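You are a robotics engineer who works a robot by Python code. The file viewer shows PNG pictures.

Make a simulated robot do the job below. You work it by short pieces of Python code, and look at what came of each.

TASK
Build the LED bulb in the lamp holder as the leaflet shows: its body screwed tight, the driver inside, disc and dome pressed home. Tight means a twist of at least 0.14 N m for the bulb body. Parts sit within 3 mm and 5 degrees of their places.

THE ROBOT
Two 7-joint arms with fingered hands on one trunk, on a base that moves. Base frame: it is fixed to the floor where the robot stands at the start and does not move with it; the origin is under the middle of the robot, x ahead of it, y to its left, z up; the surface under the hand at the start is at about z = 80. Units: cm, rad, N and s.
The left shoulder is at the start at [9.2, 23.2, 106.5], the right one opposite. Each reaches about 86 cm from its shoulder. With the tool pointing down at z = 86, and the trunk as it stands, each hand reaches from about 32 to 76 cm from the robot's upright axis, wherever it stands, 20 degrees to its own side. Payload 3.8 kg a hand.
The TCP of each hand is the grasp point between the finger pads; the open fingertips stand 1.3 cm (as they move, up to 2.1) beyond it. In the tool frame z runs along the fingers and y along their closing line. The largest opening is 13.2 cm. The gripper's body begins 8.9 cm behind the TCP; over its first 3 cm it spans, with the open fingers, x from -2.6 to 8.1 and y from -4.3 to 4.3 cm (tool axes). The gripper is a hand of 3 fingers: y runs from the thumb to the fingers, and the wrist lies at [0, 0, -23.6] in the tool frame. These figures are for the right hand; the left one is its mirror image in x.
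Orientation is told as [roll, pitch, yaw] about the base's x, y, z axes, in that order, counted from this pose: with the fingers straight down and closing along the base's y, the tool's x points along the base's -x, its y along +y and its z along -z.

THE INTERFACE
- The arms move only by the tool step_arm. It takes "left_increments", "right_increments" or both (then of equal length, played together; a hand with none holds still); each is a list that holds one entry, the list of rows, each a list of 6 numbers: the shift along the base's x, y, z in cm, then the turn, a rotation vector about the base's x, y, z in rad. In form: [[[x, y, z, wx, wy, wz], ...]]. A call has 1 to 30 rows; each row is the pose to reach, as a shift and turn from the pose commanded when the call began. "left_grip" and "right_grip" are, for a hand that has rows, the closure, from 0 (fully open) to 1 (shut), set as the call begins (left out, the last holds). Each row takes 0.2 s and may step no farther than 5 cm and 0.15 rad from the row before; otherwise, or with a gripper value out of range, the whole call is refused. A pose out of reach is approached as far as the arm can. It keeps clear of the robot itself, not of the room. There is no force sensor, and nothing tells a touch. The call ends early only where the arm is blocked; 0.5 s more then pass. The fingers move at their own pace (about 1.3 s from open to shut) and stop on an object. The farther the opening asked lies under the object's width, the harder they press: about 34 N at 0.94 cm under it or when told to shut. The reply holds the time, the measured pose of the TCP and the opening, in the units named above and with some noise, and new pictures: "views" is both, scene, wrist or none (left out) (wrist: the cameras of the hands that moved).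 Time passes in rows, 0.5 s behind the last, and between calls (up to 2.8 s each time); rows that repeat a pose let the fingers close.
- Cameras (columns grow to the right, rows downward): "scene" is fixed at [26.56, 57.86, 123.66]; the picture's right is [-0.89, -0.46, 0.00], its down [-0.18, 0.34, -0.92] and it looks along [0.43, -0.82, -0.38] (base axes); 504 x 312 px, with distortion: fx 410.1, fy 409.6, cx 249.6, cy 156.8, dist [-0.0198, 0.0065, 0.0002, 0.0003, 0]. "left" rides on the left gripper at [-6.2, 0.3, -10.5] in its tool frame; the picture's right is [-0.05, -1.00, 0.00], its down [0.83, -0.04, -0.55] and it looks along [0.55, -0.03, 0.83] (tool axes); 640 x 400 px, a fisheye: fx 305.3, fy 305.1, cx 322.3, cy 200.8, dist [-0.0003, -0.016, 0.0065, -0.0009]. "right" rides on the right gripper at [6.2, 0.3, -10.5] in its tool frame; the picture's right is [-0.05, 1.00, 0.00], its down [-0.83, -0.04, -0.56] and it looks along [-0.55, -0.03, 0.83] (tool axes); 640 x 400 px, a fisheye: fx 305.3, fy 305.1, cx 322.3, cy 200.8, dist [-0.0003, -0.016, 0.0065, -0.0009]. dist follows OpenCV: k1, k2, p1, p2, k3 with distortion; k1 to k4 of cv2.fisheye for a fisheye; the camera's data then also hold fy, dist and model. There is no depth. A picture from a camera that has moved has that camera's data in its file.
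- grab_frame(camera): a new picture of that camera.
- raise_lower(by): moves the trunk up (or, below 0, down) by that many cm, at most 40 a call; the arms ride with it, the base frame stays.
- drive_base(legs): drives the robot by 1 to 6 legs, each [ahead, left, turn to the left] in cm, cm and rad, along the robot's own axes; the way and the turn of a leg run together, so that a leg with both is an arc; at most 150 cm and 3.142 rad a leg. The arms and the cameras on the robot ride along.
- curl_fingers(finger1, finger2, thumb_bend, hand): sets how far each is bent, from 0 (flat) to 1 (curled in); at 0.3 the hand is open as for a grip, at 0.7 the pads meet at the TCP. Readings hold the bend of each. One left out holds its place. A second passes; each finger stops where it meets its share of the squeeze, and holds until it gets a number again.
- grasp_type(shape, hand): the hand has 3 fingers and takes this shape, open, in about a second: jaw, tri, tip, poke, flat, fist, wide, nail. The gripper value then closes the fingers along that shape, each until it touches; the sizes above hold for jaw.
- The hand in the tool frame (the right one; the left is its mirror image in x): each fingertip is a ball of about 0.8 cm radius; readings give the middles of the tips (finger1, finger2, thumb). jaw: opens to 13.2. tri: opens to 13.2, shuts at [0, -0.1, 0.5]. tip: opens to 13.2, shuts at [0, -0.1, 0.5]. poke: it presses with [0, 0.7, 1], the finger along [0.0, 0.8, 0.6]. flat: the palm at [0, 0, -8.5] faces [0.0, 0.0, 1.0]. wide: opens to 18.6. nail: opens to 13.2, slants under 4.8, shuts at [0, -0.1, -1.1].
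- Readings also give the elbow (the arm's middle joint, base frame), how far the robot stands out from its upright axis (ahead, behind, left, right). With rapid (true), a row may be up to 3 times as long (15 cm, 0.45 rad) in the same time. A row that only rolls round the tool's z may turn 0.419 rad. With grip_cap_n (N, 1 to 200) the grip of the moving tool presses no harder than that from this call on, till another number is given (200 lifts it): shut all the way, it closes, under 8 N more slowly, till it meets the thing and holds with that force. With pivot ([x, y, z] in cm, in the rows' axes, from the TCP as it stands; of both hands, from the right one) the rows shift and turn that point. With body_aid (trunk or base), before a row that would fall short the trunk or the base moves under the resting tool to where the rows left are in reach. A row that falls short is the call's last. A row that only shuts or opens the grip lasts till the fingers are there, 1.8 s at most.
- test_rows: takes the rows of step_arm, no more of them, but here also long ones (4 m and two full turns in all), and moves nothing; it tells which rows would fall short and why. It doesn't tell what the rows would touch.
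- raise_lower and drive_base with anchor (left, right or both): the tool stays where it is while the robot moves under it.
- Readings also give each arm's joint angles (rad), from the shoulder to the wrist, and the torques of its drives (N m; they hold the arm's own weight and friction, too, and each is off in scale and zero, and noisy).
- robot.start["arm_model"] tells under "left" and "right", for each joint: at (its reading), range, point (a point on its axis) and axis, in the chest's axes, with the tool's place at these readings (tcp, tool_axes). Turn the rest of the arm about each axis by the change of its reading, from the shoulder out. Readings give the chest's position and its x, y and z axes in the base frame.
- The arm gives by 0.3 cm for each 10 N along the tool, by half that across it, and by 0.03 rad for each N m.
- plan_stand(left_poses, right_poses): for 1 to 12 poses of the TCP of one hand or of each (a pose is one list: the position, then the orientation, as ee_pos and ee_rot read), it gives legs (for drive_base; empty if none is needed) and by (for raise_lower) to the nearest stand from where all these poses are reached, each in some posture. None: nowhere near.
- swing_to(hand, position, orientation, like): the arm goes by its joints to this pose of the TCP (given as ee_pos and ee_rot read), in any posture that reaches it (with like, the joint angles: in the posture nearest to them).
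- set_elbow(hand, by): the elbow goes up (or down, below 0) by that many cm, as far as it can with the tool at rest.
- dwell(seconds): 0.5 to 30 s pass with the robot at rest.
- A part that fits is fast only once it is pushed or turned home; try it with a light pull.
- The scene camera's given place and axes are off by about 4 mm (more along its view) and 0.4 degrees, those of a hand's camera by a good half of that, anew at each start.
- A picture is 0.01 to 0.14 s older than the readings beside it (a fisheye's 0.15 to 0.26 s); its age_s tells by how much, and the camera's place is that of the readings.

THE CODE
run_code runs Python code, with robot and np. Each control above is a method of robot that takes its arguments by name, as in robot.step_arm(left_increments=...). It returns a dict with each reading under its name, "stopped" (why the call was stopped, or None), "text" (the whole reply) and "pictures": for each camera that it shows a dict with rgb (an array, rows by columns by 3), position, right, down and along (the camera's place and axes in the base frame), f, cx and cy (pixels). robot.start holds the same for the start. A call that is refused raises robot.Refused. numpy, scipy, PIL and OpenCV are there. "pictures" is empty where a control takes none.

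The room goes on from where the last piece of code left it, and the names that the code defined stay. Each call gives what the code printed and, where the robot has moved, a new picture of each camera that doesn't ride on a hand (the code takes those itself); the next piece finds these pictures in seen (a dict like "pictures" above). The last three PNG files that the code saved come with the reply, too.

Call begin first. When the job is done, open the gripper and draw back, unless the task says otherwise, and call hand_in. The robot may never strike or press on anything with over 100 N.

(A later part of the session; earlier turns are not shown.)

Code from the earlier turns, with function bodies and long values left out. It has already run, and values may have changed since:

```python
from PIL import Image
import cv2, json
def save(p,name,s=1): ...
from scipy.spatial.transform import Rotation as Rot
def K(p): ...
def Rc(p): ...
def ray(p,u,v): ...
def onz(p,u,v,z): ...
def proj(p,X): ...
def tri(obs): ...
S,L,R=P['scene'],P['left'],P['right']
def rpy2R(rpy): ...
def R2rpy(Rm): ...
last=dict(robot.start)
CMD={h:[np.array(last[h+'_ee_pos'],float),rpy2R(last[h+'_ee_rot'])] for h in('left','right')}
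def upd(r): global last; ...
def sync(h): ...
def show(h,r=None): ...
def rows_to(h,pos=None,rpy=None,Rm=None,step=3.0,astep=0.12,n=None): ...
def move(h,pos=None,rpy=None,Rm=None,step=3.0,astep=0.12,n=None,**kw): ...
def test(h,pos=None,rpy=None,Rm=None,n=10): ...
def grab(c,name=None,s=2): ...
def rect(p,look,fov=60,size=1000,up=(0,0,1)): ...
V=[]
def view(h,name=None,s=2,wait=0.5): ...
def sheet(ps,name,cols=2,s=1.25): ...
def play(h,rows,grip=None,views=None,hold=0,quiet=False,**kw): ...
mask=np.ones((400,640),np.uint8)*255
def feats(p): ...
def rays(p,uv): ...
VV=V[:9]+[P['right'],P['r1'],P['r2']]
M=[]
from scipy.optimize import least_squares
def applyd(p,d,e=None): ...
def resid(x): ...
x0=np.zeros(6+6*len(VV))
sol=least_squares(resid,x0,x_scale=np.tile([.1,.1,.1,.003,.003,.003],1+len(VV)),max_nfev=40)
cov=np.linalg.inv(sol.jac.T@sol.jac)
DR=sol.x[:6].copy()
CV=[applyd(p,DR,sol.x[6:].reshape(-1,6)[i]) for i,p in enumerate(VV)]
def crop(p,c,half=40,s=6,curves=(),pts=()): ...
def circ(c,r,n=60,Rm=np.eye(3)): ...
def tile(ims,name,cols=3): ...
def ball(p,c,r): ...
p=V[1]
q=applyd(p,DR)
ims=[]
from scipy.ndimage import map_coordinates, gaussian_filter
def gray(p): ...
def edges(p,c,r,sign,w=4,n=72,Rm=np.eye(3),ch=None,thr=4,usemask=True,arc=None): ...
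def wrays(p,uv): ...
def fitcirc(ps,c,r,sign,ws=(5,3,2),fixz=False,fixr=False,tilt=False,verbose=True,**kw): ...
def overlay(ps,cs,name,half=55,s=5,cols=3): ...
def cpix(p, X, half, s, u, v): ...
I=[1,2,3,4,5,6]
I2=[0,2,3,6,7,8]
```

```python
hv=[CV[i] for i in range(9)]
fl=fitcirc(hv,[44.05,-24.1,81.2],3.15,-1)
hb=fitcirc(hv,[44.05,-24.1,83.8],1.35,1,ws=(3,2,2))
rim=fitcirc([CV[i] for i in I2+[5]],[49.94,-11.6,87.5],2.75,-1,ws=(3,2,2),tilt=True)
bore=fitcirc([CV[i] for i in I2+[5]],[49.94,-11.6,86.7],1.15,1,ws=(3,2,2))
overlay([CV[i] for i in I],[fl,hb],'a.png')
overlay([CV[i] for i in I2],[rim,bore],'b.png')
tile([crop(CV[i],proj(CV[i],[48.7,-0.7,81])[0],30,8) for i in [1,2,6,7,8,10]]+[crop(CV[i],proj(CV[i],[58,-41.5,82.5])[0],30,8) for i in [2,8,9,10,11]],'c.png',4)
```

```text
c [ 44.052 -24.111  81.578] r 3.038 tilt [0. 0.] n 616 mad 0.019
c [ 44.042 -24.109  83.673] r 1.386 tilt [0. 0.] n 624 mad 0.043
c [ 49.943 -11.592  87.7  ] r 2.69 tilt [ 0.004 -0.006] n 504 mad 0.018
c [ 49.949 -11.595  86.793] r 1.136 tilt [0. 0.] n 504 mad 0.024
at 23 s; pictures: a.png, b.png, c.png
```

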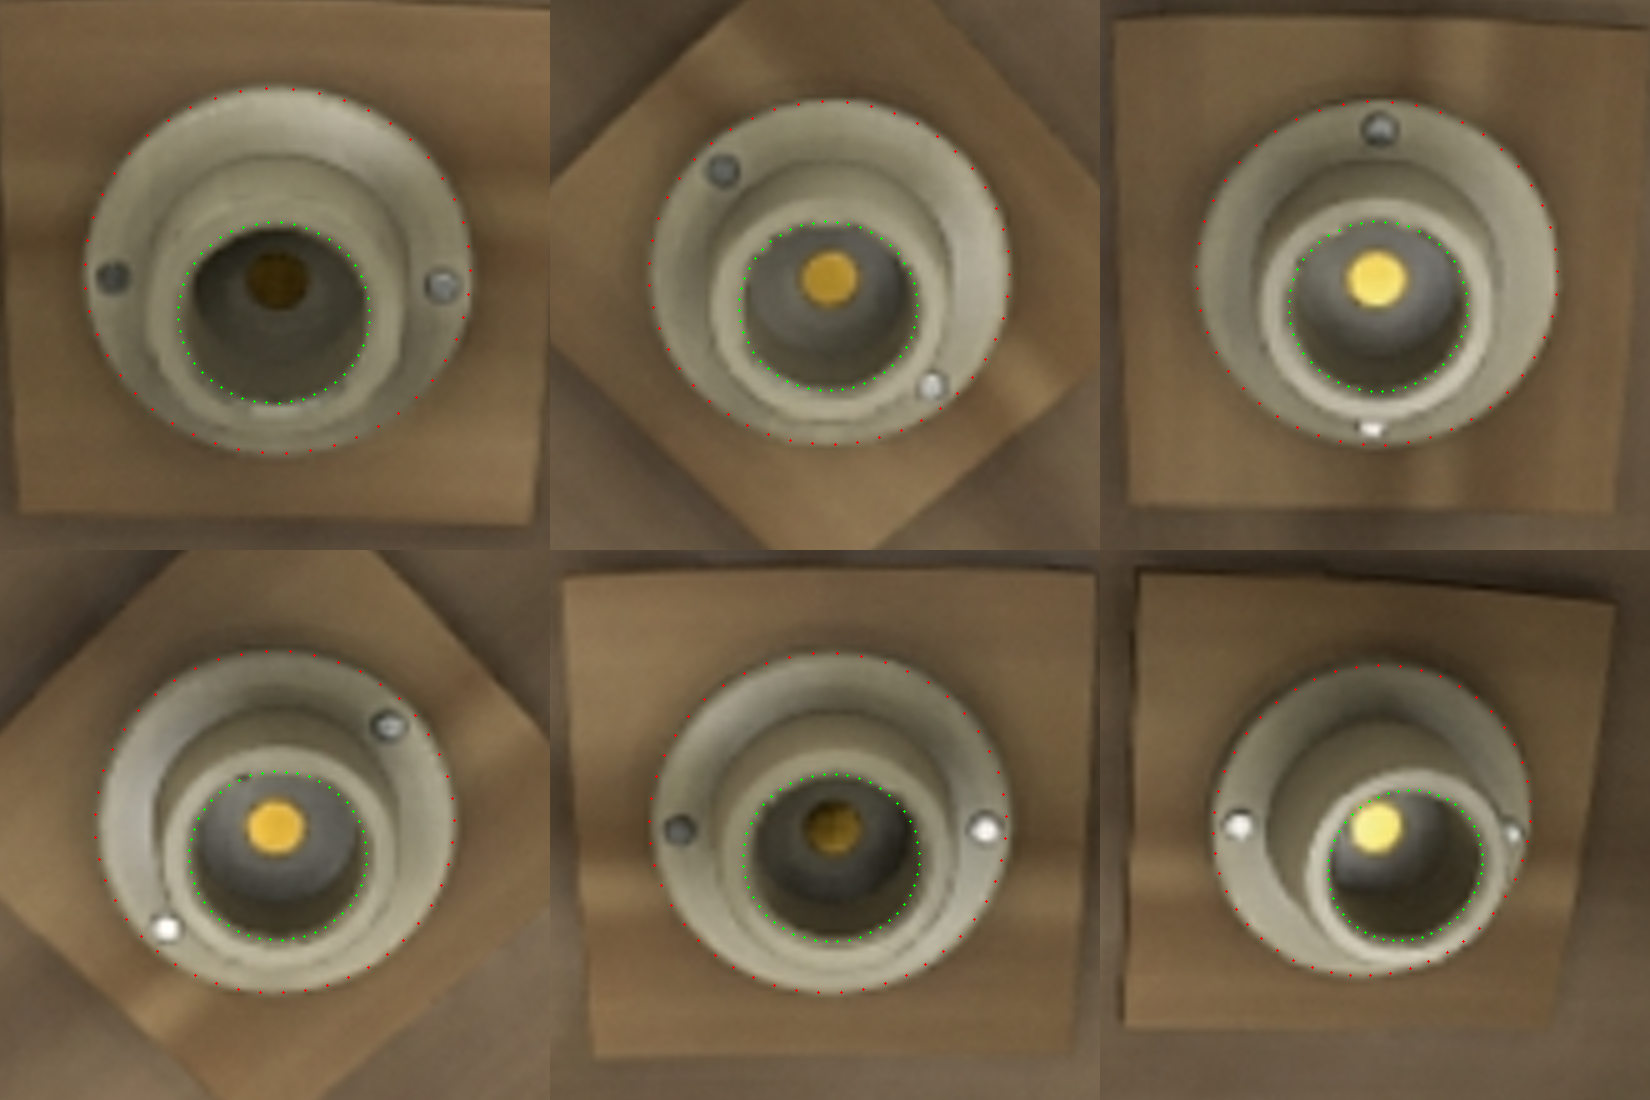

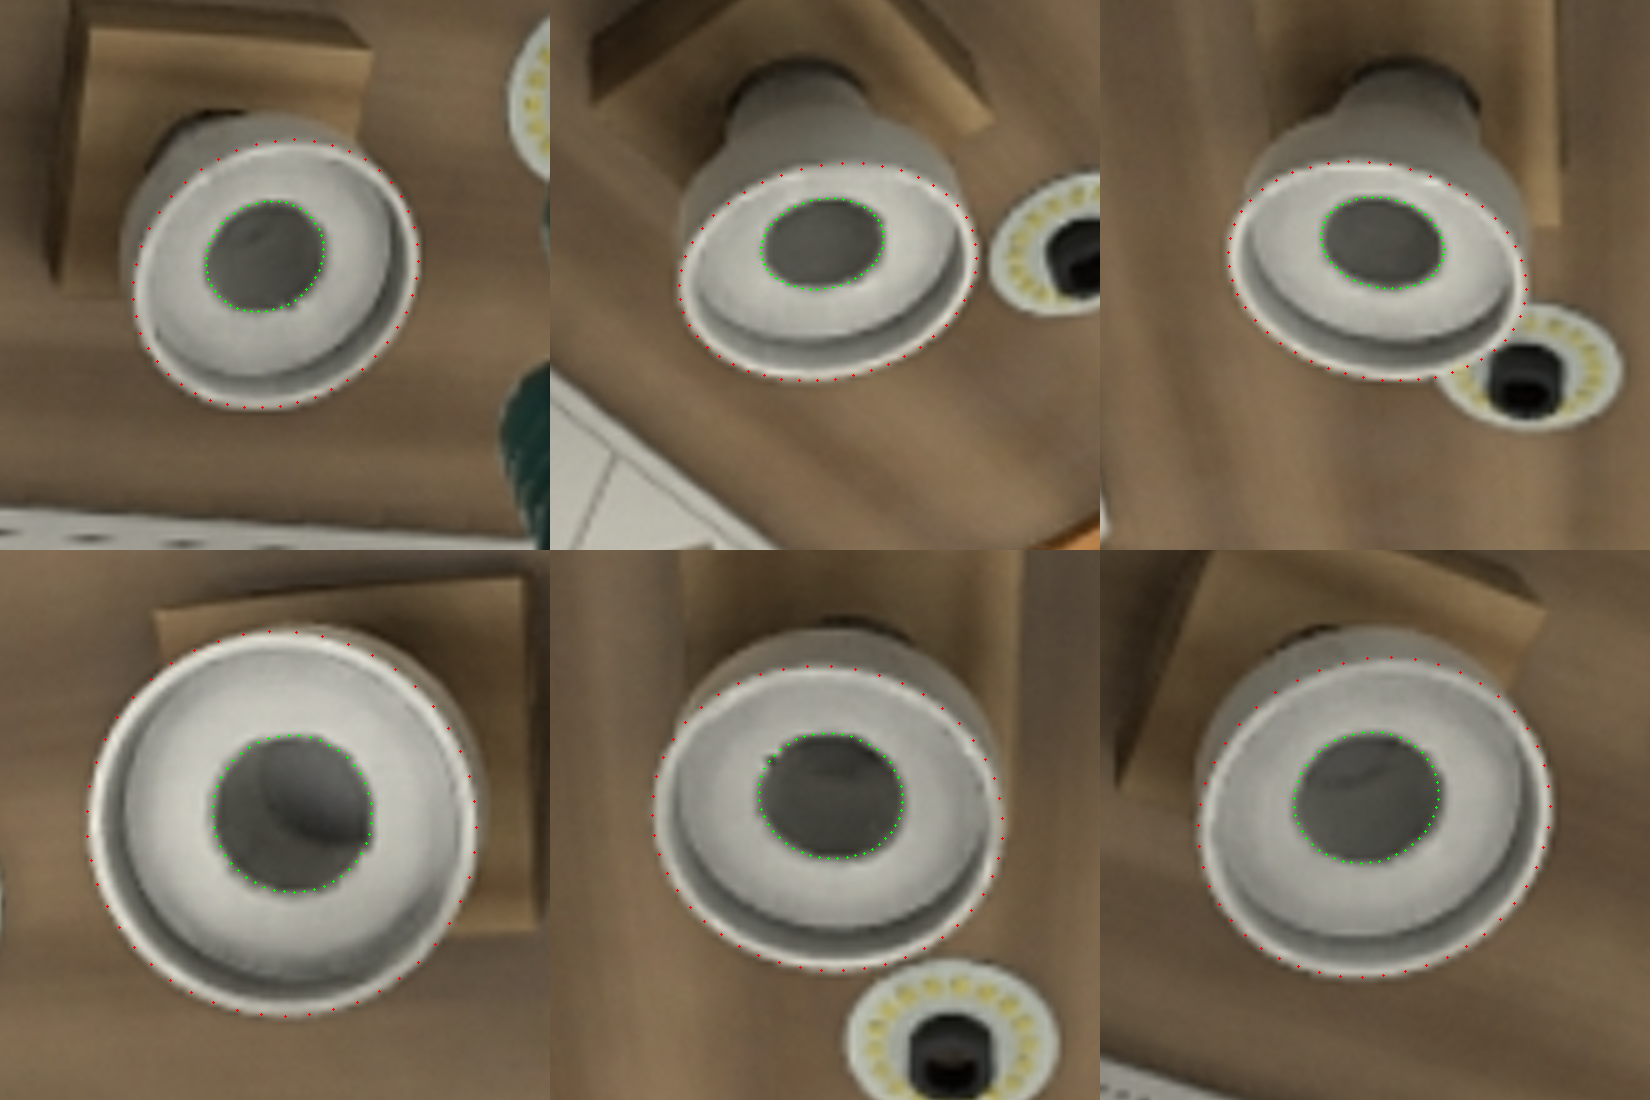

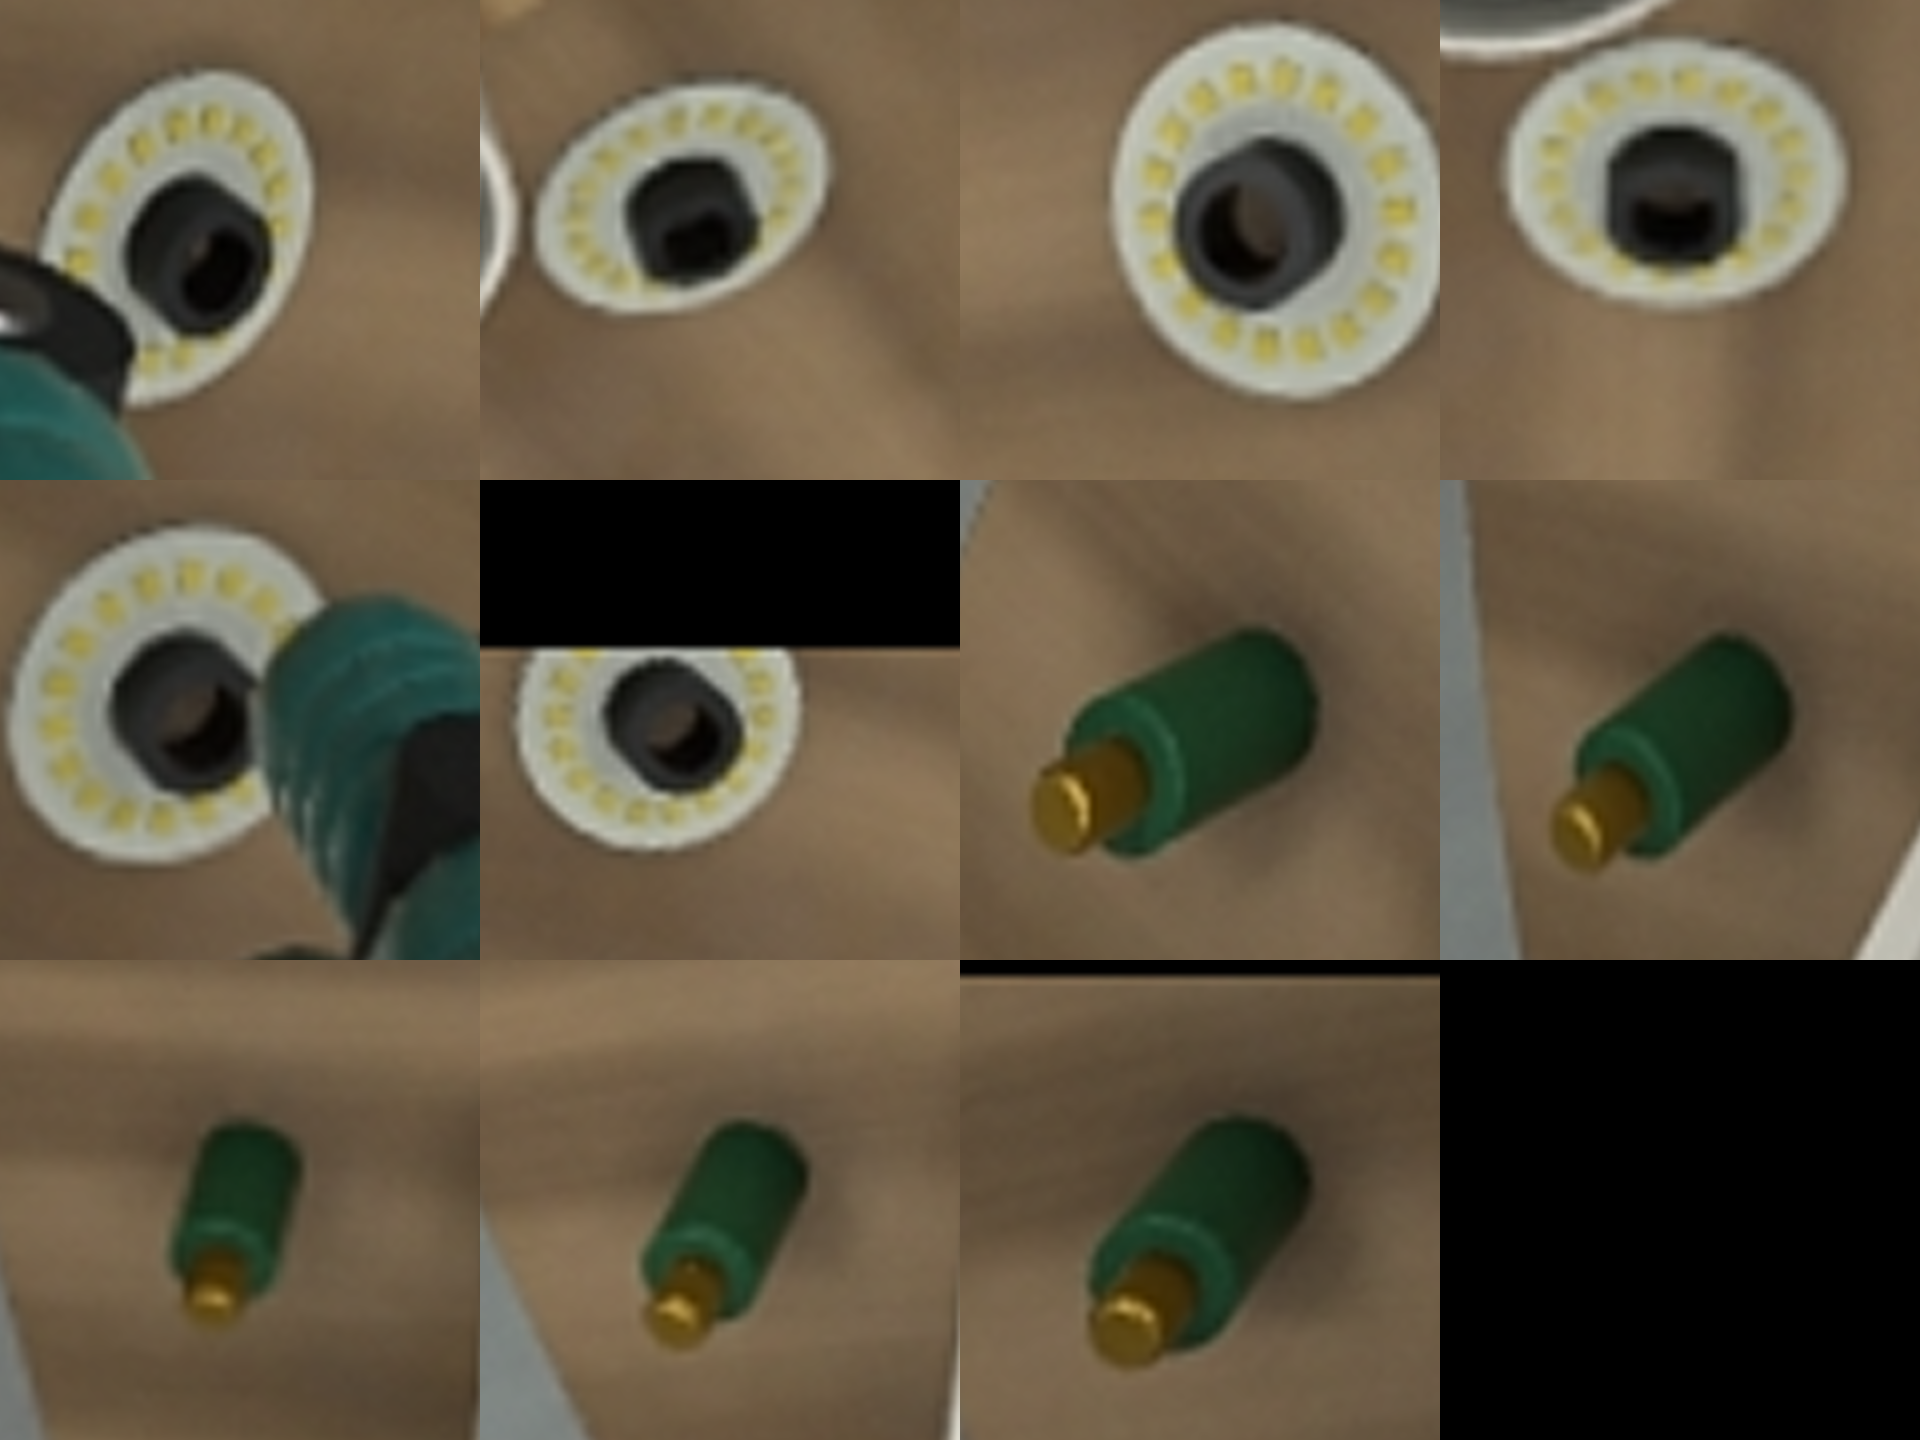

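```python
disc=fitcirc([CV[i] for i in [0,1,2,6,7,8,10]],[48.8,-0.9,80.5],2.2,-1,ws=(6,3,2),usemask=False)
print('disc collar top',tri([cpix(CV[i],[48.7,-0.7,81],30,8,*uv) for i,uv in zip([1,2,6,7,8,10],[(214,268),(700,243),(1240,232),(1673,220),(197,730),(682,733)])]))
I3=[2,8,9,10,11]
print('pin top',tri([cpix(CV[i],[58,-41.5,82.5],30,8,*uv) for i,uv in zip(I3,[(1060,810),(1582,835),(213,1308),(674,1324),(1125,1333)])]))
print('driver shoulder',tri([cpix(CV[i],[58,-41.5,82.5],30,8,*uv) for i,uv in zip(I3,[(1122,778),(1627,792),(224,1263),(696,1275),(1160,1283)])]))
print('driver foot',tri([cpix(CV[i],[58,-41.5,82.5],30,8,*uv) for i,uv in zip(I3,[(1265,697),(1742,695),(251,1163),(755,1170),(1248,1178)])]))
print('table corner',tri([(CV[0],187/2,34/2),(CV[1],160/2,25/2),(CV[9],374/2,151/2)]))
print('leaflet br',tri([(CV[0],398/2,401/2),(CV[1],420/2,463/2),(CV[9],567/2,469/2),(CV[2],179/1.25,144/1.25)]))
print('leaflet bl',tri([(CV[2],475/1.25,403/1.25),(CV[3],266/1.25,387/1.25),(CV[7],275/1.25,343/1.25),(CV[8],576/1.25,322/1.25),(CV[10],639-356/2.5,399-762/2.5)]))
print('leaflet tr',tri([(S,809/3,168/3),(CV[10],639-1128/2.5,399-240/2.5)]))
AM=robot.start['arm_model']
def fk(h,q,chest=None):
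    m=AM[h]; Rm=np.eye(3); t=np.zeros(3); pts=[]; axs=[]
    for i in range(7):
        a=np.array(m['axis'][i]); a=a/np.linalg.norm(a); p=np.array(m['point'][i])
        pts.append(Rm@p+t); axs.append(Rm@a)
        Ri=Rot.from_rotvec(a*(q[i]-m['at'][i])).as_matrix()
        t=Rm@(p-Ri@p)+t; Rm=Rm@Ri
    tcp=Rm@np.array(m['tcp'])+t; Rt=Rm@np.array(m['tool_axes']).T
    cp,cR=chest or (np.array(last['chest position']),np.array(last['chest axes']).T)
    return cR@tcp+cp,cR@Rt,np.array(pts)@cR.T+cp,np.array(axs)@cR.T
f=fk('right',last['right_joint angles']); print(f[0],R2rpy(f[1]),last['right_ee_pos']); print(f[2])
def iks(h,pos,Rm,n=40,chest=None,seed=0):
    rg=np.array(AM[h]['range']); rs=np.random.RandomState(seed); out=[]
    mid=rg.mean(1); hw=(rg[:,1]-rg[:,0])/2
    for k in range(n):
        q0=rg[:,0]+(rg[:,1]-rg[:,0])*(0.05+0.9*rs.rand(7))
        def res(q):
            f=fk(h,q,chest); return np.r_[f[0]-pos,30*Rot.from_matrix(f[1]@Rm.T).as_rotvec(),0.1*((q-mid)/hw)[:6]**4]
        s=least_squares(res,q0,bounds=(rg[:,0],rg[:,1]),max_nfev=60)
        if np.abs(s.fun[:6]).max()<0.05 and all(np.abs(s.x-o).max()>0.15 for o in out): out.append(s.x)
    for q in out: print(q.round(2),'margin',np.minimum(q-rg[:,0],rg[:,1]-q)[:6].min().round(2),'elbow',fk(h,q,chest)[2][3].round(1))
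    return out
for pos in [[49.94,-11.6,95],[44,-24,92]]:
    print(pos); iks('right',np.array(pos),rpy2R([0,0,1.57]),20)
```

```text
c [48.784 -1.631 80.732] r 2.385 tilt [0. 0.] n 446 mad 0.016
disc collar top (array([48.79, -1.6 , 81.56]), array([0.03, 0.04, 0.01, 0.03, 0.07, 0.04]))
pin top (array([ 58.54, -41.81,  84.89]), array([0.02, 0.07, 0.04, 0.03, 0.04]))
driver shoulder (array([ 58.46, -41.77,  83.75]), array([0.03, 0.03, 0.01, 0.04, 0.02]))
driver foot (array([ 58.51, -41.79,  80.67]), array([0.1 , 0.04, 0.08, 0.06, 0.06]))
table corner (array([ 31.68, -45.79,  80.51]), array([0.01, 0.02, 0.01]))
leaflet br (array([ 56.66, -36.  ,  81.39]), array([0.05, 0.05, 0.06, 0.06]))
leaflet bl (array([61.64,  4.46, 82.04]), array([0.11, 0.29, 0.2 , 0.11, 0.32]))
leaflet tr (array([ 70.76, -38.21, 107.28]), array([0.18, 0.18]))
[ 47.144 -16.756  96.588] [-0.001  0.001  0.295] [47.11, -16.86, 96.59]
[[  6.427 -17.33  103.927]
 [  5.555 -24.112 104.841]
 [ 12.115 -29.779 109.142]
 [ 29.288 -40.712 119.328]
 [ 36.544 -33.973 120.515]
 [ 47.147 -16.741 120.22 ]
 [ 47.149 -16.743 114.714]]
[49.94, -11.6, 95]
[ 2.38  1.09 -1.53  1.76 -1.19  1.55  1.16] margin 0.46 elbow [ 35.5 -37.8 118.3]
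[ 2.95 -0.4   2.38  1.75 -1.96 -1.5   2.55] margin 0.0 elbow [ 23.7   2.8 119.6]
[ 2.35  1.09 -1.5   1.76  1.94 -1.56 -1.97] margin 0.44 elbow [ 35.7 -37.9 117.8]
[ 2.95 -0.4   2.38  1.75  1.18  1.5  -0.59] margin 0.0 elbow [ 23.7   2.8 119.6]
[44, -24, 92]
[-0.42  2.35  1.1   1.95 -1.1   1.37  0.92] margin 0.21 elbow [ 24.1 -45.8 120.2]
[ 2.23  1.52 -1.46  2.1  -1.25  1.54  1.06] margin 0.41 elbow [ 27.  -48.6 115.6]
[ 2.22  1.52 -1.45  2.1   1.89 -1.55 -2.08] margin 0.41 elbow [ 27.1 -48.6 115.4]
[-0.48  2.34  1.17  1.95  2.02 -1.39 -2.21] margin 0.22 elbow [ 24.2 -46.1 119.6]
[ 2.01  1.5  -1.18  2.1   1.86 -1.64 -2.05] margin 0.37 elbow [ 27.8 -49.  112.7]
[ 2.75 -0.36  2.11  2.1   1.26  1.5  -1.1 ] margin 0.04 elbow [ 27.9   1.2 116.9]
[ 2.1   1.51 -1.3   2.1  -1.27  1.6   1.08] margin 0.41 elbow [ 27.5 -48.9 114. ]
at 23 s; pictures: none, as the robot has not moved
```

```python
def ik(h,pos,Rm,q0,chest=None,w=0.02):
    rg=np.array(AM[h]['range']); q0=np.array(q0,float); mid=rg.mean(1); hw=(rg[:,1]-rg[:,0])/2
    def res(q):
        f=fk(h,q,chest); return np.r_[f[0]-pos,30*Rot.from_matrix(f[1]@Rm.T).as_rotvec(),w*(q-q0),0.1*((q-mid)/hw)[:6]**4]
    s=least_squares(res,np.clip(q0,rg[:,0]+1e-3,rg[:,1]-1e-3),bounds=(rg[:,0],rg[:,1]),max_nfev=100)
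    return s.x,np.abs(s.fun[:6]).max()
qB=[2.23,1.52,-1.46,2.1,-1.25,1.54,1.06]
for pos in [[48.8,-1.6,82],[48.8,-1.6,92],[58.5,-41.8,83],[58.5,-41.8,95],[44,-24,100],[44,-24,85],[38,-34,105]]:
    q,e=ik('right',np.array(pos),rpy2R([0,0,1.57]),qB); print(pos,q.round(2),round(e,3),fk('right',q)[2][3].round(1))
pos=np.array([38,-34,105.])
qa,e=ik('right',pos,rpy2R([0,0,1.57]),[-0.42,2.35,1.1,1.95,-1.1,1.37,0.92]); qb,e=ik('right',pos,rpy2R([0,0,1.57]),qB)
print(qa,qb)
for s in np.linspace(0,1,9):
    f=fk('right',qa+(qb-qa)*s); print(f[0].round(1),f[1][:,2].round(2),f[2][3].round(1))
```

```text
[48.8, -1.6, 82] [ 2.18  0.78 -1.56  1.72 -1.4   1.36  1.39] 0.0 [ 40.6 -29.8 111.4]
[48.8, -1.6, 92] [ 2.36  0.82 -1.52  1.67 -1.22  1.49  1.33] 0.0 [ 39.  -29.8 117.1]
[58.5, -41.8, 83] [ 1.97  1.43 -1.56  1.33 -1.34  1.41  0.31] 0.0 [ 29.6 -48.2 110.6]
[58.5, -41.8, 95] [ 2.27  1.43 -1.65  1.23 -1.27  1.64  0.27] 0.0 [ 29.2 -46.9 115.7]
[44, -24, 100] [ 2.41  1.51 -1.44  1.99 -1.11  1.71  1.03] 0.0 [ 26.6 -47.7 118.3]
[44, -24, 85] [ 2.07  1.5  -1.49  2.15 -1.4   1.41  1.1 ] 0.0 [ 27.9 -48.9 112.9]
[38, -34, 105] [ 2.36  1.81 -1.23  2.02 -1.03  1.94  0.84] 0.0 [ 18.  -52.6 116.5]
[ 0.637  2.218  0.295  1.918 -0.856  1.695  0.633] [ 2.36   1.814 -1.23   2.021 -1.035  1.94   0.844]
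[ 38. -34. 105.] [-0.  0. -1.] [ 13.1 -49.5 123. ]
[ 37.4 -35.8 105.2] [ 0.02  0.03 -1.  ] [ 11.8 -50.9 121.5]
[ 37.  -37.  104.9] [ 0.03  0.06 -1.  ] [ 11.3 -52.  119.8]
[ 36.9 -37.4 104.5] [ 0.03  0.08 -1.  ] [ 11.5 -52.9 118.1]
[ 37.  -37.3 104.1] [ 0.02  0.1  -0.99] [ 12.3 -53.5 116.7]
[ 37.2 -36.7 103.9] [ 0.01  0.11 -0.99] [ 13.6 -53.7 115.8]
[ 37.5 -35.8 103.9] [ 0.    0.09 -1.  ] [ 15.1 -53.7 115.4]
[ 37.8 -34.9 104.3] [-0.    0.06 -1.  ] [ 16.6 -53.3 115.6]
[ 38. -34. 105.] [ 0.  0. -1.] [ 18.  -52.6 116.5]
at 23 s; pictures: none, as the robot has not moved
```

```python
move('right',[38,-34,105],[0,0,1.57])
print(last['right_joint angles'])
r=upd(robot.swing_to(hand='right',position=[38,-34,105],orientation=[0,0,1.57],like=[float(v) for v in qb]))
CMD['right']=[np.array([38,-34,105.]),rpy2R([0,0,1.57])]
show('right'); print(last['right_joint angles'],last['right_elbow'])
def Rzx(z,x):
    z=np.array(z,float); z/=np.linalg.norm(z); x=np.array(x,float); x=x-z*(x@z); x/=np.linalg.norm(x)
    return np.array([x,np.cross(z,x),z]).T
RL=Rzx([0.3,-0.95,0],[0,0,-1])
iks('left',np.array([37,3,90.]),RL,20)
test('left',[37,5,100],Rm=RL,n=20)
```

```text
right t 25.7 pos [38.19, -33.8, 105.07] rot [-0.003, 0.006, 1.579] w 13.22 stopped None | cmd [ 38. -34. 105.] [0.   0.   1.57]
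[-0.557, 2.049, 1.658, 1.874, -1.063, 1.929, 0.799]
right t 32.1 pos [38.0, -33.98, 105.0] rot [-0.001, -0.004, 1.564] w 13.22 stopped None | cmd [ 38. -34. 105.] [0.   0.   1.57]
[-1.18, 2.063, 2.264, 1.915, -1.138, 1.96, 0.841] [17.52, -52.47, 116.06]
[ 0.36  0.55 -0.1   2.42 -1.6   0.81 -2.34] margin 0.09 elbow [ 7.4 40.  76.7]
[ 0.79  1.32 -0.82  2.44  1.09  0.12  1.47] margin 0.07 elbow [19.1 52.9 95.2]
[ 0.35  0.48 -0.07  2.42  1.52 -0.89  0.79] margin 0.09 elbow [ 6.8 38.1 75.7]
[ 0.46  0.97 -0.36  2.43 -1.44  0.35 -2.38] margin 0.09 elbow [12.3 49.1 84.8]
[ 0.41  0.82 -0.26  2.42 -1.52  0.51 -2.35] margin 0.09 elbow [10.3 46.5 81.6]
[ 0.88  1.37 -0.93  2.45 -1.87 -0.19 -1.85] margin 0.06 elbow [20.2 53.  96.9]
[ 1.04  1.42 -1.13  2.45 -1.75 -0.29 -1.95] margin 0.06 elbow [22.  52.8 99.4]
[ 0.35  0.19  0.07  2.42  1.45 -1.19  0.76] margin 0.09 elbow [ 5.6 29.7 73.1]
[ 0.65  1.23 -0.64  2.44 -0.47  0.07  3.  ] margin 0.08 elbow [16.9 52.4 92. ]
[ 0.48  1.01 -0.4   2.43  1.73 -0.3   0.74] margin 0.08 elbow [12.9 49.8 85.9]
[ 0.68  1.25 -0.68  2.44 -0.    0.06  2.54] margin 0.07 elbow [17.3 52.5 92.7]
left hand would fall short: row 12, 13, 14, 15, 16, 17, 18, 19, 20 (row 12: joint 4 at its end (1 is at the shoulder); short by 0.9 cm and 0.105 rad; another posture of the arm reaches the last pose; with body_aid the robot looks for a place from which the rows are in reach)
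left fingertips at the last pose, as now bent (base frame): [[44.2, 6.8, 101.2], [44.2, 6.8, 98.8], [29.9, 2.4, 100.0]]
at 32 s; pictures: scene
```

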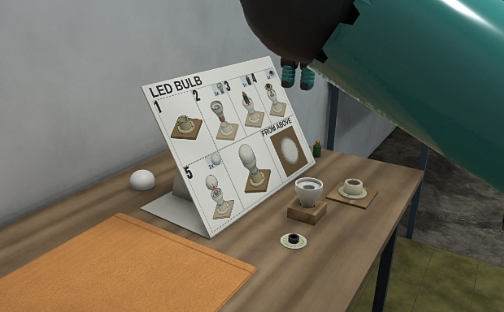

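```python
print(r['text']); print(qb)
test('right',[49.94,-11.6,95],[0,0,1.57],n=10)
```

```text
time_s: 32.1
left_ee_pos: [43.2, 7.57, 113.83]
left_ee_rot: [0.001, -0.002, 0.0]
left_gripper_width: 13.2
left_shape: jaw
left_bend: [0.3, 0.3, 0.3]
left_fingertips: [[-1.19, 7.39, 0.5], [1.21, 7.38, 0.52], [-0.08, -7.54, 0.35]]
left_joint angles: [2.473, 0.939, -1.093, 1.574, -1.047, 2.004, -0.204]
left_joint torques: [11.77, 2.28, 5.8, -2.13, 0.04, 0.15, 0.05]
left_elbow: [35.46, 33.0, 123.54]
right_ee_pos: [38.0, -33.98, 105.0]
right_ee_rot: [-0.001, -0.004, 1.564]
right_gripper_width: 13.22
right_shape: jaw
right_bend: [0.3, 0.3, 0.3]
right_fingertips: [[1.21, 7.42, 0.5], [-1.11, 7.36, 0.48], [0.04, -7.5, 0.36]]
right_joint angles: [-1.18, 2.063, 2.264, 1.915, -1.138, 1.96, 0.841]
right_joint torques: [6.29, -3.3, 4.74, -1.29, -0.08, -0.08, -0.02]
right_elbow: [17.52, -52.47, 116.06]
trunk travel left (down, up): [-36.2, 12.0]
robot x, y, heading: [-0.14, -0.36, -0.003]
stands out: [52.0, 28.0, 40.1, 59.1]
chest position: [4.41, 0.11, 106.17]
chest axes: [[0.883, 0.0, -0.4695], [0.0, 1.0, 0.0], [0.4695, 0.0, 0.883]]
[ 2.36   1.814 -1.23   2.021 -1.035  1.94   0.844]
right hand would fall short: row 8, 9, 10 (row 8: joint 2 at its end (1 is at the shoulder); short by 1.1 cm and 0.0 rad; another posture of the arm reaches the last pose; with body_aid the robot looks for a place from which the rows are in reach)
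right fingertips at the last pose, as now bent (base frame): [[42.5, -12.8, 94.5], [42.5, -10.4, 94.5], [57.4, -11.6, 94.6]]
at 32 s; pictures: scene
```

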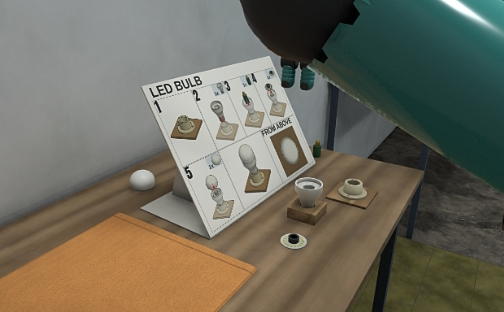

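```python
sync('left')
RL=Rzx([-0.1,-1,-0.1],[0,0,-1])
iks('left',np.array([48,14,96.]),RL,10)
test('left',[48,14,100],Rm=RL,n=20)
q0=np.array(last['left_joint angles'])
rows=rows_to('left',[48,14,100],Rm=RL,n=8); q=q0
for rw in rows:
    q,e=ik('left',CMD['left'][0]+rw[:3],Rot.from_rotvec(rw[3:]).as_matrix()@CMD['left'][1],q); f=fk('left',q); print(q.round(2),round(e,2),f[2][3].round(1),f[2][5].round(1))
```

```text
[ 0.89  0.89 -0.01  1.72 -0.86  1.36 -2.65] margin 0.65 elbow [24.  45.6 86.9]
[ 1.35  1.47 -1.02  1.75 -0.04  1.04  2.96] margin 0.77 elbow [ 25.   51.9 104.7]
[ 0.9   0.76  0.11  1.72  2.15 -1.48  0.58] margin 0.53 elbow [24.5 42.6 84.3]
[ 0.98  1.23 -0.4   1.73 -0.47  1.13 -2.96] margin 0.79 elbow [23.7 50.8 95.5]
[ 2.16  1.47 -2.11  1.75 -2.73 -1.11 -0.61] margin 0.13 elbow [ 27.8  48.8 114.4]
every row is in reach
left fingertips at the last pose, as now bent (base frame): [[55.4, 12.7, 101.0], [55.4, 13.0, 98.6], [40.6, 14.4, 99.8]]
[ 2.54  1.14 -1.25  1.78 -1.03  1.69 -0.42] 0.0 [ 32.   38.6 124.6] [ 40.9  12.1 135.2]
[ 2.37  1.3  -1.11  1.96 -1.11  1.51 -0.59] 0.0 [ 30.6  43.4 121. ] [ 39.4  17.  132.1]
[ 2.15  1.44 -0.95  2.09 -1.14  1.3  -0.82] 0.0 [ 28.2  47.6 117.1] [ 38.8  21.9 128.1]
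[ 1.84  1.57 -0.78  2.15 -1.1   1.07 -1.14] 0.0 [ 25.   50.9 113.7] [ 39.3  26.5 123.4]
[ 1.45  1.6  -0.53  2.14 -0.95  0.88 -1.57] 0.0 [ 22.6  52.8 110.1] [ 40.7  30.5 118.3]
[ 1.11  1.49 -0.29  2.06 -0.81  0.87 -2.02] 0.0 [ 22.2  53.3 104.5] [ 43.2  33.8 112.9]
[ 0.99  1.33 -0.22  1.93 -0.67  0.99 -2.43] 0.0 [22.8 52.2 98.8] [ 46.4  36.1 107.5]
[ 0.99  1.18 -0.26  1.75 -0.56  1.17 -2.78] 0.0 [24.4 50.1 94.8] [ 50.3  37.4 102.3]
at 32 s; pictures: scene
```

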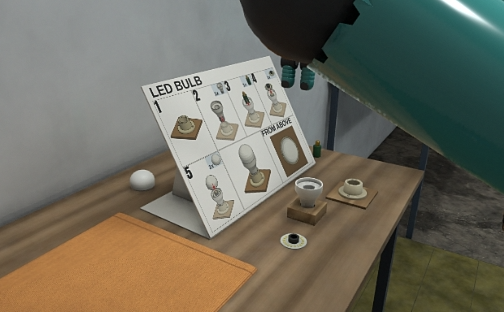

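```python
def simpath(h,wps,n=5):
    q=np.array(last[h+'_joint angles']); p0,Rr=CMD[h]
    for p1,R1 in wps:
        p1=np.array(p1,float); rv=Rot.from_matrix(R1@Rr.T).as_rotvec()
        for s in np.arange(1,n+1)/n:
            q,e=ik(h,p0+(p1-p0)*s,Rot.from_rotvec(rv*s).as_matrix()@Rr,q); f=fk(h,q)
            print(f[0].round(1),q.round(2),round(e,2),'el',f[2][3].round(1),'wr',f[2][5].round(1),'dcam',np.linalg.norm(f[2][3]-S['position']).round(1))
        p0,Rr=p1,R1
simpath('left',[([48,2,97],rpy2R([0,0,0])),([48,2,95],RL),([48,10,93],RL)])
```

```text
[ 44.2   6.5 110.5] [ 2.62  0.97 -1.43  1.62 -0.96  1.77 -0.3 ] 0.0 el [ 33.4  33.3 126.5] wr [ 44.1   6.4 134.1] dcam 25.7
[ 45.1   5.3 107.1] [ 2.58  0.95 -1.45  1.65 -1.    1.7  -0.29] 0.0 el [ 34.4  32.7 125.3] wr [ 45.1   5.3 130.7] dcam 26.4
[ 46.1   4.2 103.7] [ 2.52  0.92 -1.47  1.66 -1.05  1.64 -0.27] 0.0 el [ 35.6  32.  123.9] wr [ 46.1   4.2 127.4] dcam 27.4
[ 47.    3.1 100.4] [ 2.47  0.88 -1.49  1.67 -1.1   1.58 -0.26] 0.0 el [ 36.7  31.1 122.3] wr [ 47.    3.1 124. ] dcam 28.6
[48.  2. 97.] [ 2.41  0.83 -1.51  1.65 -1.15  1.53 -0.26] 0.0 el [ 37.8  30.1 120.7] wr [ 48.    2.  120.6] dcam 30.1
[48.   2.  96.6] [ 2.23  1.04 -1.31  1.95 -1.39  1.32 -0.4 ] 0.0 el [ 36.7  37.2 116.9] wr [ 43.7   8.2 119. ] dcam 24.0
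[48.   2.  96.2] [ 1.97  1.21 -1.13  2.15 -1.55  1.05 -0.67] 0.0 el [ 34.1  43.4 111.9] wr [ 41.7  14.7 115.1] dcam 20.1
[48.   2.  95.8] [ 1.62  1.3  -0.92  2.19 -1.51  0.74 -1.16] 0.0 el [ 30.8  47.7 106.1] wr [ 42.3  20.3 109.6] dcam 20.7
[48.   2.  95.4] [ 1.24  1.19 -0.63  2.07 -1.14  0.67 -1.99] 0.0 el [28.6 48.2 97.7] wr [ 45.3  24.1 103.3] dcam 27.8
[48.  2. 95.] [ 1.09  0.93 -0.44  1.82 -0.84  0.95 -2.68] 0.0 el [28.3 44.1 89.7] wr [50.3 25.4 97.3] dcam 36.7
[48.   3.6 94.6] [ 1.07  0.98 -0.46  1.81 -0.77  0.96 -2.75] 0.0 el [27.7 45.4 90.6] wr [50.3 27.  96.9] dcam 35.4
[48.   5.2 94.2] [ 1.06  1.03 -0.47  1.8  -0.7   0.97 -2.81] 0.0 el [27.  46.6 91.5] wr [50.3 28.6 96.5] dcam 34.1
[48.   6.8 93.8] [ 1.05  1.08 -0.49  1.78 -0.63  0.98 -2.87] 0.0 el [26.3 47.6 92.4] wr [50.3 30.2 96.1] dcam 32.9
[48.   8.4 93.4] [ 1.04  1.13 -0.51  1.77 -0.56  1.   -2.94] 0.0 el [25.7 48.6 93.4] wr [50.3 31.8 95.7] dcam 31.7
[48. 10. 93.] [ 1.03  1.17 -0.53  1.75 -0.5   1.02 -3.  ] 0.0 el [25.1 49.4 94.3] wr [50.3 33.4 95.3] dcam 30.5
at 32 s; pictures: none, as the robot has not moved
```

```python
move('left',[48,2,98],[0,0,0]); print(last['left_joint angles'],last['left_elbow'])
Rh=Rot.from_rotvec(0.5*Rot.from_matrix(RL@CMD['left'][1].T).as_rotvec()).as_matrix()@CMD['left'][1]
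move('left',[48,2,97],Rm=Rh); print(last['left_joint angles'],last['left_elbow'])
move('left',[48,3,96],Rm=RL); print(last['left_joint angles'],last['left_elbow'])
move('left',[47,11,94],Rm=RL); print(last['left_joint angles'],last['left_elbow'])
view('left','a.png')
```

```text
left t 33.8 pos [47.85, 1.89, 97.93] rot [0.003, 0.0, 0.0] w 13.2 stopped None | cmd [48.  2. 98.] [-0.  0.  0.]
[2.325, 0.82, -1.349, 1.641, -1.223, 1.648, -0.222] [38.68, 30.09, 118.44]
left t 36.1 pos [48.07, 2.18, 96.89] rot [-0.438, -0.688, -0.548] w 13.2 stopped None | cmd [48.  2. 97.] [-0.444 -0.685 -0.543]
[1.916, 1.311, -1.134, 2.187, -1.511, 0.834, -0.89] [32.15, 45.69, 111.44]
left t 38.2 pos [48.15, 3.02, 95.94] rot [0.047, -1.471, -1.715] w 13.2 stopped None | cmd [48.  3. 96.] [-0.    -1.472 -1.67 ]
[1.133, 1.031, -0.522, 1.824, -0.702, 0.908, -2.766] [28.36, 45.99, 92.6]
left t 39.2 pos [46.85, 11.01, 93.84] rot [0.037, -1.468, -1.703] w 13.2 stopped None | cmd [47. 11. 94.] [-0.    -1.472 -1.67 ]
[0.894, 1.028, -0.239, 1.787, -0.724, 1.145, -2.8] [23.1, 47.8, 89.25]
view 9 [46.95 11.08 93.85] [0.028, -1.468, -1.694] cam [ 48.27  20.59 101.04]
at 40 s; pictures: scene, a.png
```

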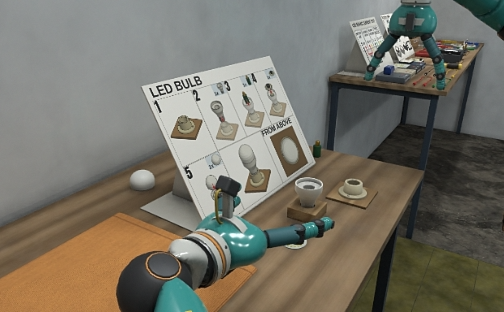

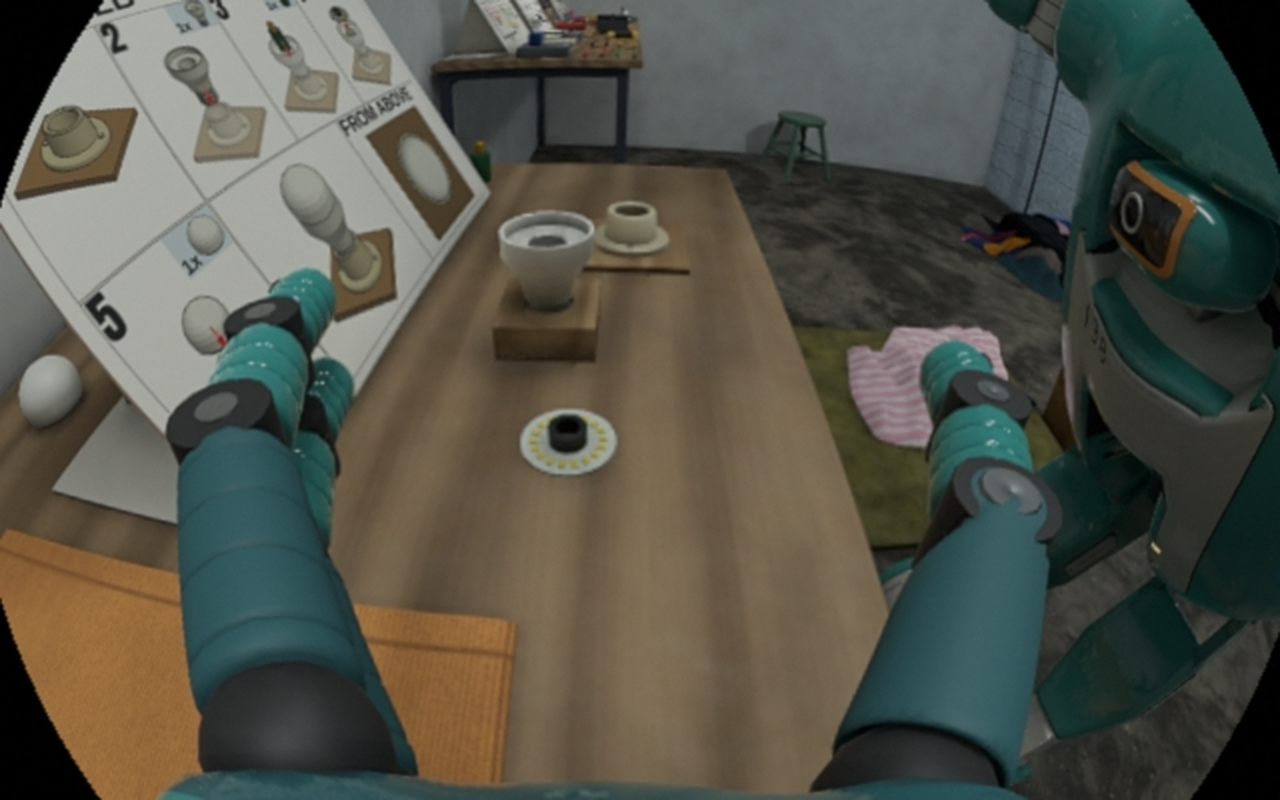

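```python
qa=np.array(last['right_joint angles'])
tp=np.array([44,-14,103.])
qb,e=ik('right',tp,rpy2R([0,0,1.57]),qB); print(qa,qb,e)
for s in np.linspace(0,1,9):
    f=fk('right',qa+(qb-qa)*s); print(f[0].round(1),f[1][:,2].round(2),f[2][3].round(1))
qa=np.array([0.637,2.218,0.295,1.918,-0.856,1.695,0.633])
for s in np.linspace(0,1,9):
    f=fk('right',qa+(qb-qa)*s); print(f[0].round(1),f[1][:,2].round(2),f[2][3].round(1))
```

```text
[-1.176  2.061  2.264  1.913 -1.138  1.96   0.84 ] [ 2.479  1.223 -1.448  1.9   -1.054  1.667  1.23 ] 0.0001563835404273208
[ 38. -34. 105.] [ 0.  0. -1.] [ 17.8 -52.3 116.1]
[ 37.5 -37.  105.7] [ 0.05 -0.01 -1.  ] [ 14.6 -53.2 116.9]
[ 37.3 -39.3 104.8] [ 0.09  0.06 -0.99] [ 12.3 -54.5 114.9]
[ 38.2 -39.3 102.5] [ 0.1   0.19 -0.98] [ 12.4 -55.5 111.2]
[ 40.5 -35.9 100.1] [ 0.07  0.32 -0.94] [ 15.6 -55.4 107.6]
[ 43.  -29.6  99.1] [ 0.    0.4  -0.92] [ 21.2 -53.6 106.2]
[ 44.3 -22.2  99.6] [-0.07  0.37 -0.93] [ 27.3 -50.2 108.3]
[ 44.2 -16.3 100.9] [-0.09  0.22 -0.97] [ 31.4 -45.7 114.1]
[ 44. -14. 103.] [-0.  0. -1.] [ 31.7 -40.9 122.3]
[ 37.8 -34.1 106.7] [ 0.02 -0.   -1.  ] [ 12.5 -49.6 124.3]
[ 38.4 -35.3 105.7] [ 0.05  0.12 -0.99] [ 12.2 -52.  120.8]
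[ 39.6 -34.7 104.2] [ 0.05  0.23 -0.97] [ 13.5 -53.5 117.3]
[ 41.1 -32.5 102.7] [ 0.03  0.31 -0.95] [ 16.3 -53.9 114.6]
[ 42.5 -28.9 101.8] [-0.01  0.35 -0.94] [ 20.1 -53.2 113.1]
[ 43.5 -24.6 101.5] [-0.05  0.33 -0.94] [ 24.2 -51.4 113.1]
[ 44.  -20.3 101.6] [-0.08  0.27 -0.96] [ 27.9 -48.6 114.8]
[ 44.1 -16.6 102.1] [-0.06  0.15 -0.99] [ 30.6 -45.  118. ]
[ 44. -14. 103.] [-0.  0. -1.] [ 31.7 -40.9 122.3]
at 40 s; pictures: none, as the robot has not moved
```

```python
r=upd(robot.swing_to(hand='right',position=[44,-14,103],orientation=[0,0,1.57],like=[float(v) for v in qb]))
CMD['right']=[np.array([44,-14,103.]),rpy2R([0,0,1.57])]
show('right'); print(last['right_joint angles'],last['right_elbow']); show('left'); print(last['chest position'])
test('right',[49.94,-11.6,87],[0,0,1.57],n=10)
```

```text
right t 47.2 pos [43.89, -14.0, 103.01] rot [-0.002, -0.002, 1.572] w 13.22 stopped None | cmd [ 44. -14. 103.] [0.   0.   1.57]
[2.463, 1.223, -1.424, 1.899, -1.059, 1.677, 1.232] [32.0, -40.86, 122.0]
left t 47.2 pos [46.94, 11.09, 93.82] rot [0.026, -1.469, -1.693] w 13.2 stopped None | cmd [47. 11. 94.] [-0.    -1.472 -1.67 ]
[4.42, 0.1, 105.91]
every row is in reach
right fingertips at the last pose, as now bent (base frame): [[42.5, -12.8, 86.5], [42.5, -10.4, 86.5], [57.4, -11.6, 86.6]]
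at 47 s; pictures: scene
```

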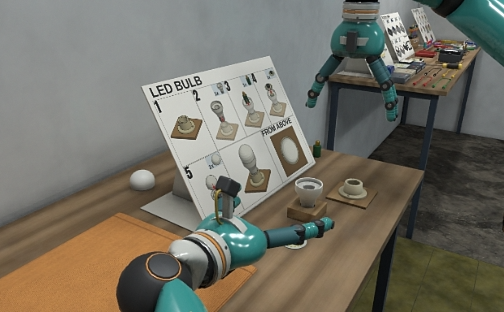

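```python
Z=[[0,0,0,0,0,0]]
TIPS={}
for shape in ['jaw','tri']:
    upd(robot.grasp_type(shape=shape,hand='right'))
    for g in [0.3,0.45,0.6,0.75,0.85,0.95]:
        play('right',Z,grip=g,quiet=True); TIPS[shape,g]=last['right_fingertips']
        print(shape,g,last['right_gripper_width'],last['right_fingertips'],last['right_bend'])
        if g==0.6: pl=grab('left'); ps_=grab('scene'); pr=grab('right',shape+'.png',1.5)
pL=V[9]
tile([crop(pL,(285,135),60,8,[proj(pL,circ([49.94,-11.6,z],r)) for z,r in [(87.7,2.69),(86.3,2.69),(83,1.5)]]),crop(ps_,(355,70),60,8)],'c.png',2)
```

```text
jaw 0.3 8.89 [[1.2, 5.12, 0.62], [-1.21, 5.17, 0.58], [-0.04, -5.46, 0.52]] [0.43, 0.43, 0.44]
jaw 0.45 7.14 [[1.12, 4.41, 0.48], [-1.2, 4.41, 0.56], [0.04, -4.48, 0.41]] [0.48, 0.48, 0.48]
jaw 0.6 5.23 [[1.18, 3.41, 0.48], [-1.17, 3.44, 0.59], [-0.02, -3.51, 0.33]] [0.54, 0.54, 0.54]
jaw 0.75 3.15 [[1.23, 2.29, 0.51], [-1.21, 2.31, 0.53], [0.01, -2.34, 0.27]] [0.61, 0.61, 0.61]
jaw 0.85 1.87 [[1.14, 1.58, 0.51], [-1.21, 1.64, 0.51], [0.04, -1.69, 0.36]] [0.65, 0.65, 0.64]
jaw 0.95 0.56 [[1.25, 0.7, 0.33], [-1.24, 0.61, 0.36], [0.02, -0.58, 0.1]] [0.71, 0.71, 0.71]
tri 0.3 8.68 [[1.17, 5.29, 0.54], [-1.26, 5.26, 0.52], [0.08, -5.43, 0.38]] [0.43, 0.43, 0.44]
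tri 0.45 7.11 [[1.23, 4.34, 0.51], [-1.18, 4.33, 0.54], [0.04, -4.53, 0.47]] [0.49, 0.49, 0.48]
tri 0.6 5.25 [[1.13, 3.36, 0.51], [-1.18, 3.33, 0.52], [0.03, -3.51, 0.42]] [0.54, 0.54, 0.54]
tri 0.75 2.87 [[1.12, 2.21, 0.46], [-1.22, 2.21, 0.45], [-0.02, -2.21, 0.36]] [0.62, 0.62, 0.61]
tri 0.85 1.84 [[1.25, 1.76, 0.51], [-1.15, 1.68, 0.51], [0.02, -1.77, 0.44]] [0.65, 0.65, 0.64]
tri 0.95 0.43 [[1.2, 0.97, 0.44], [-1.24, 1.01, 0.39], [-0.02, -1.17, 0.32]] [0.69, 0.69, 0.69]
at 64 s; pictures: scene, jaw.png, tri.png, c.png
```

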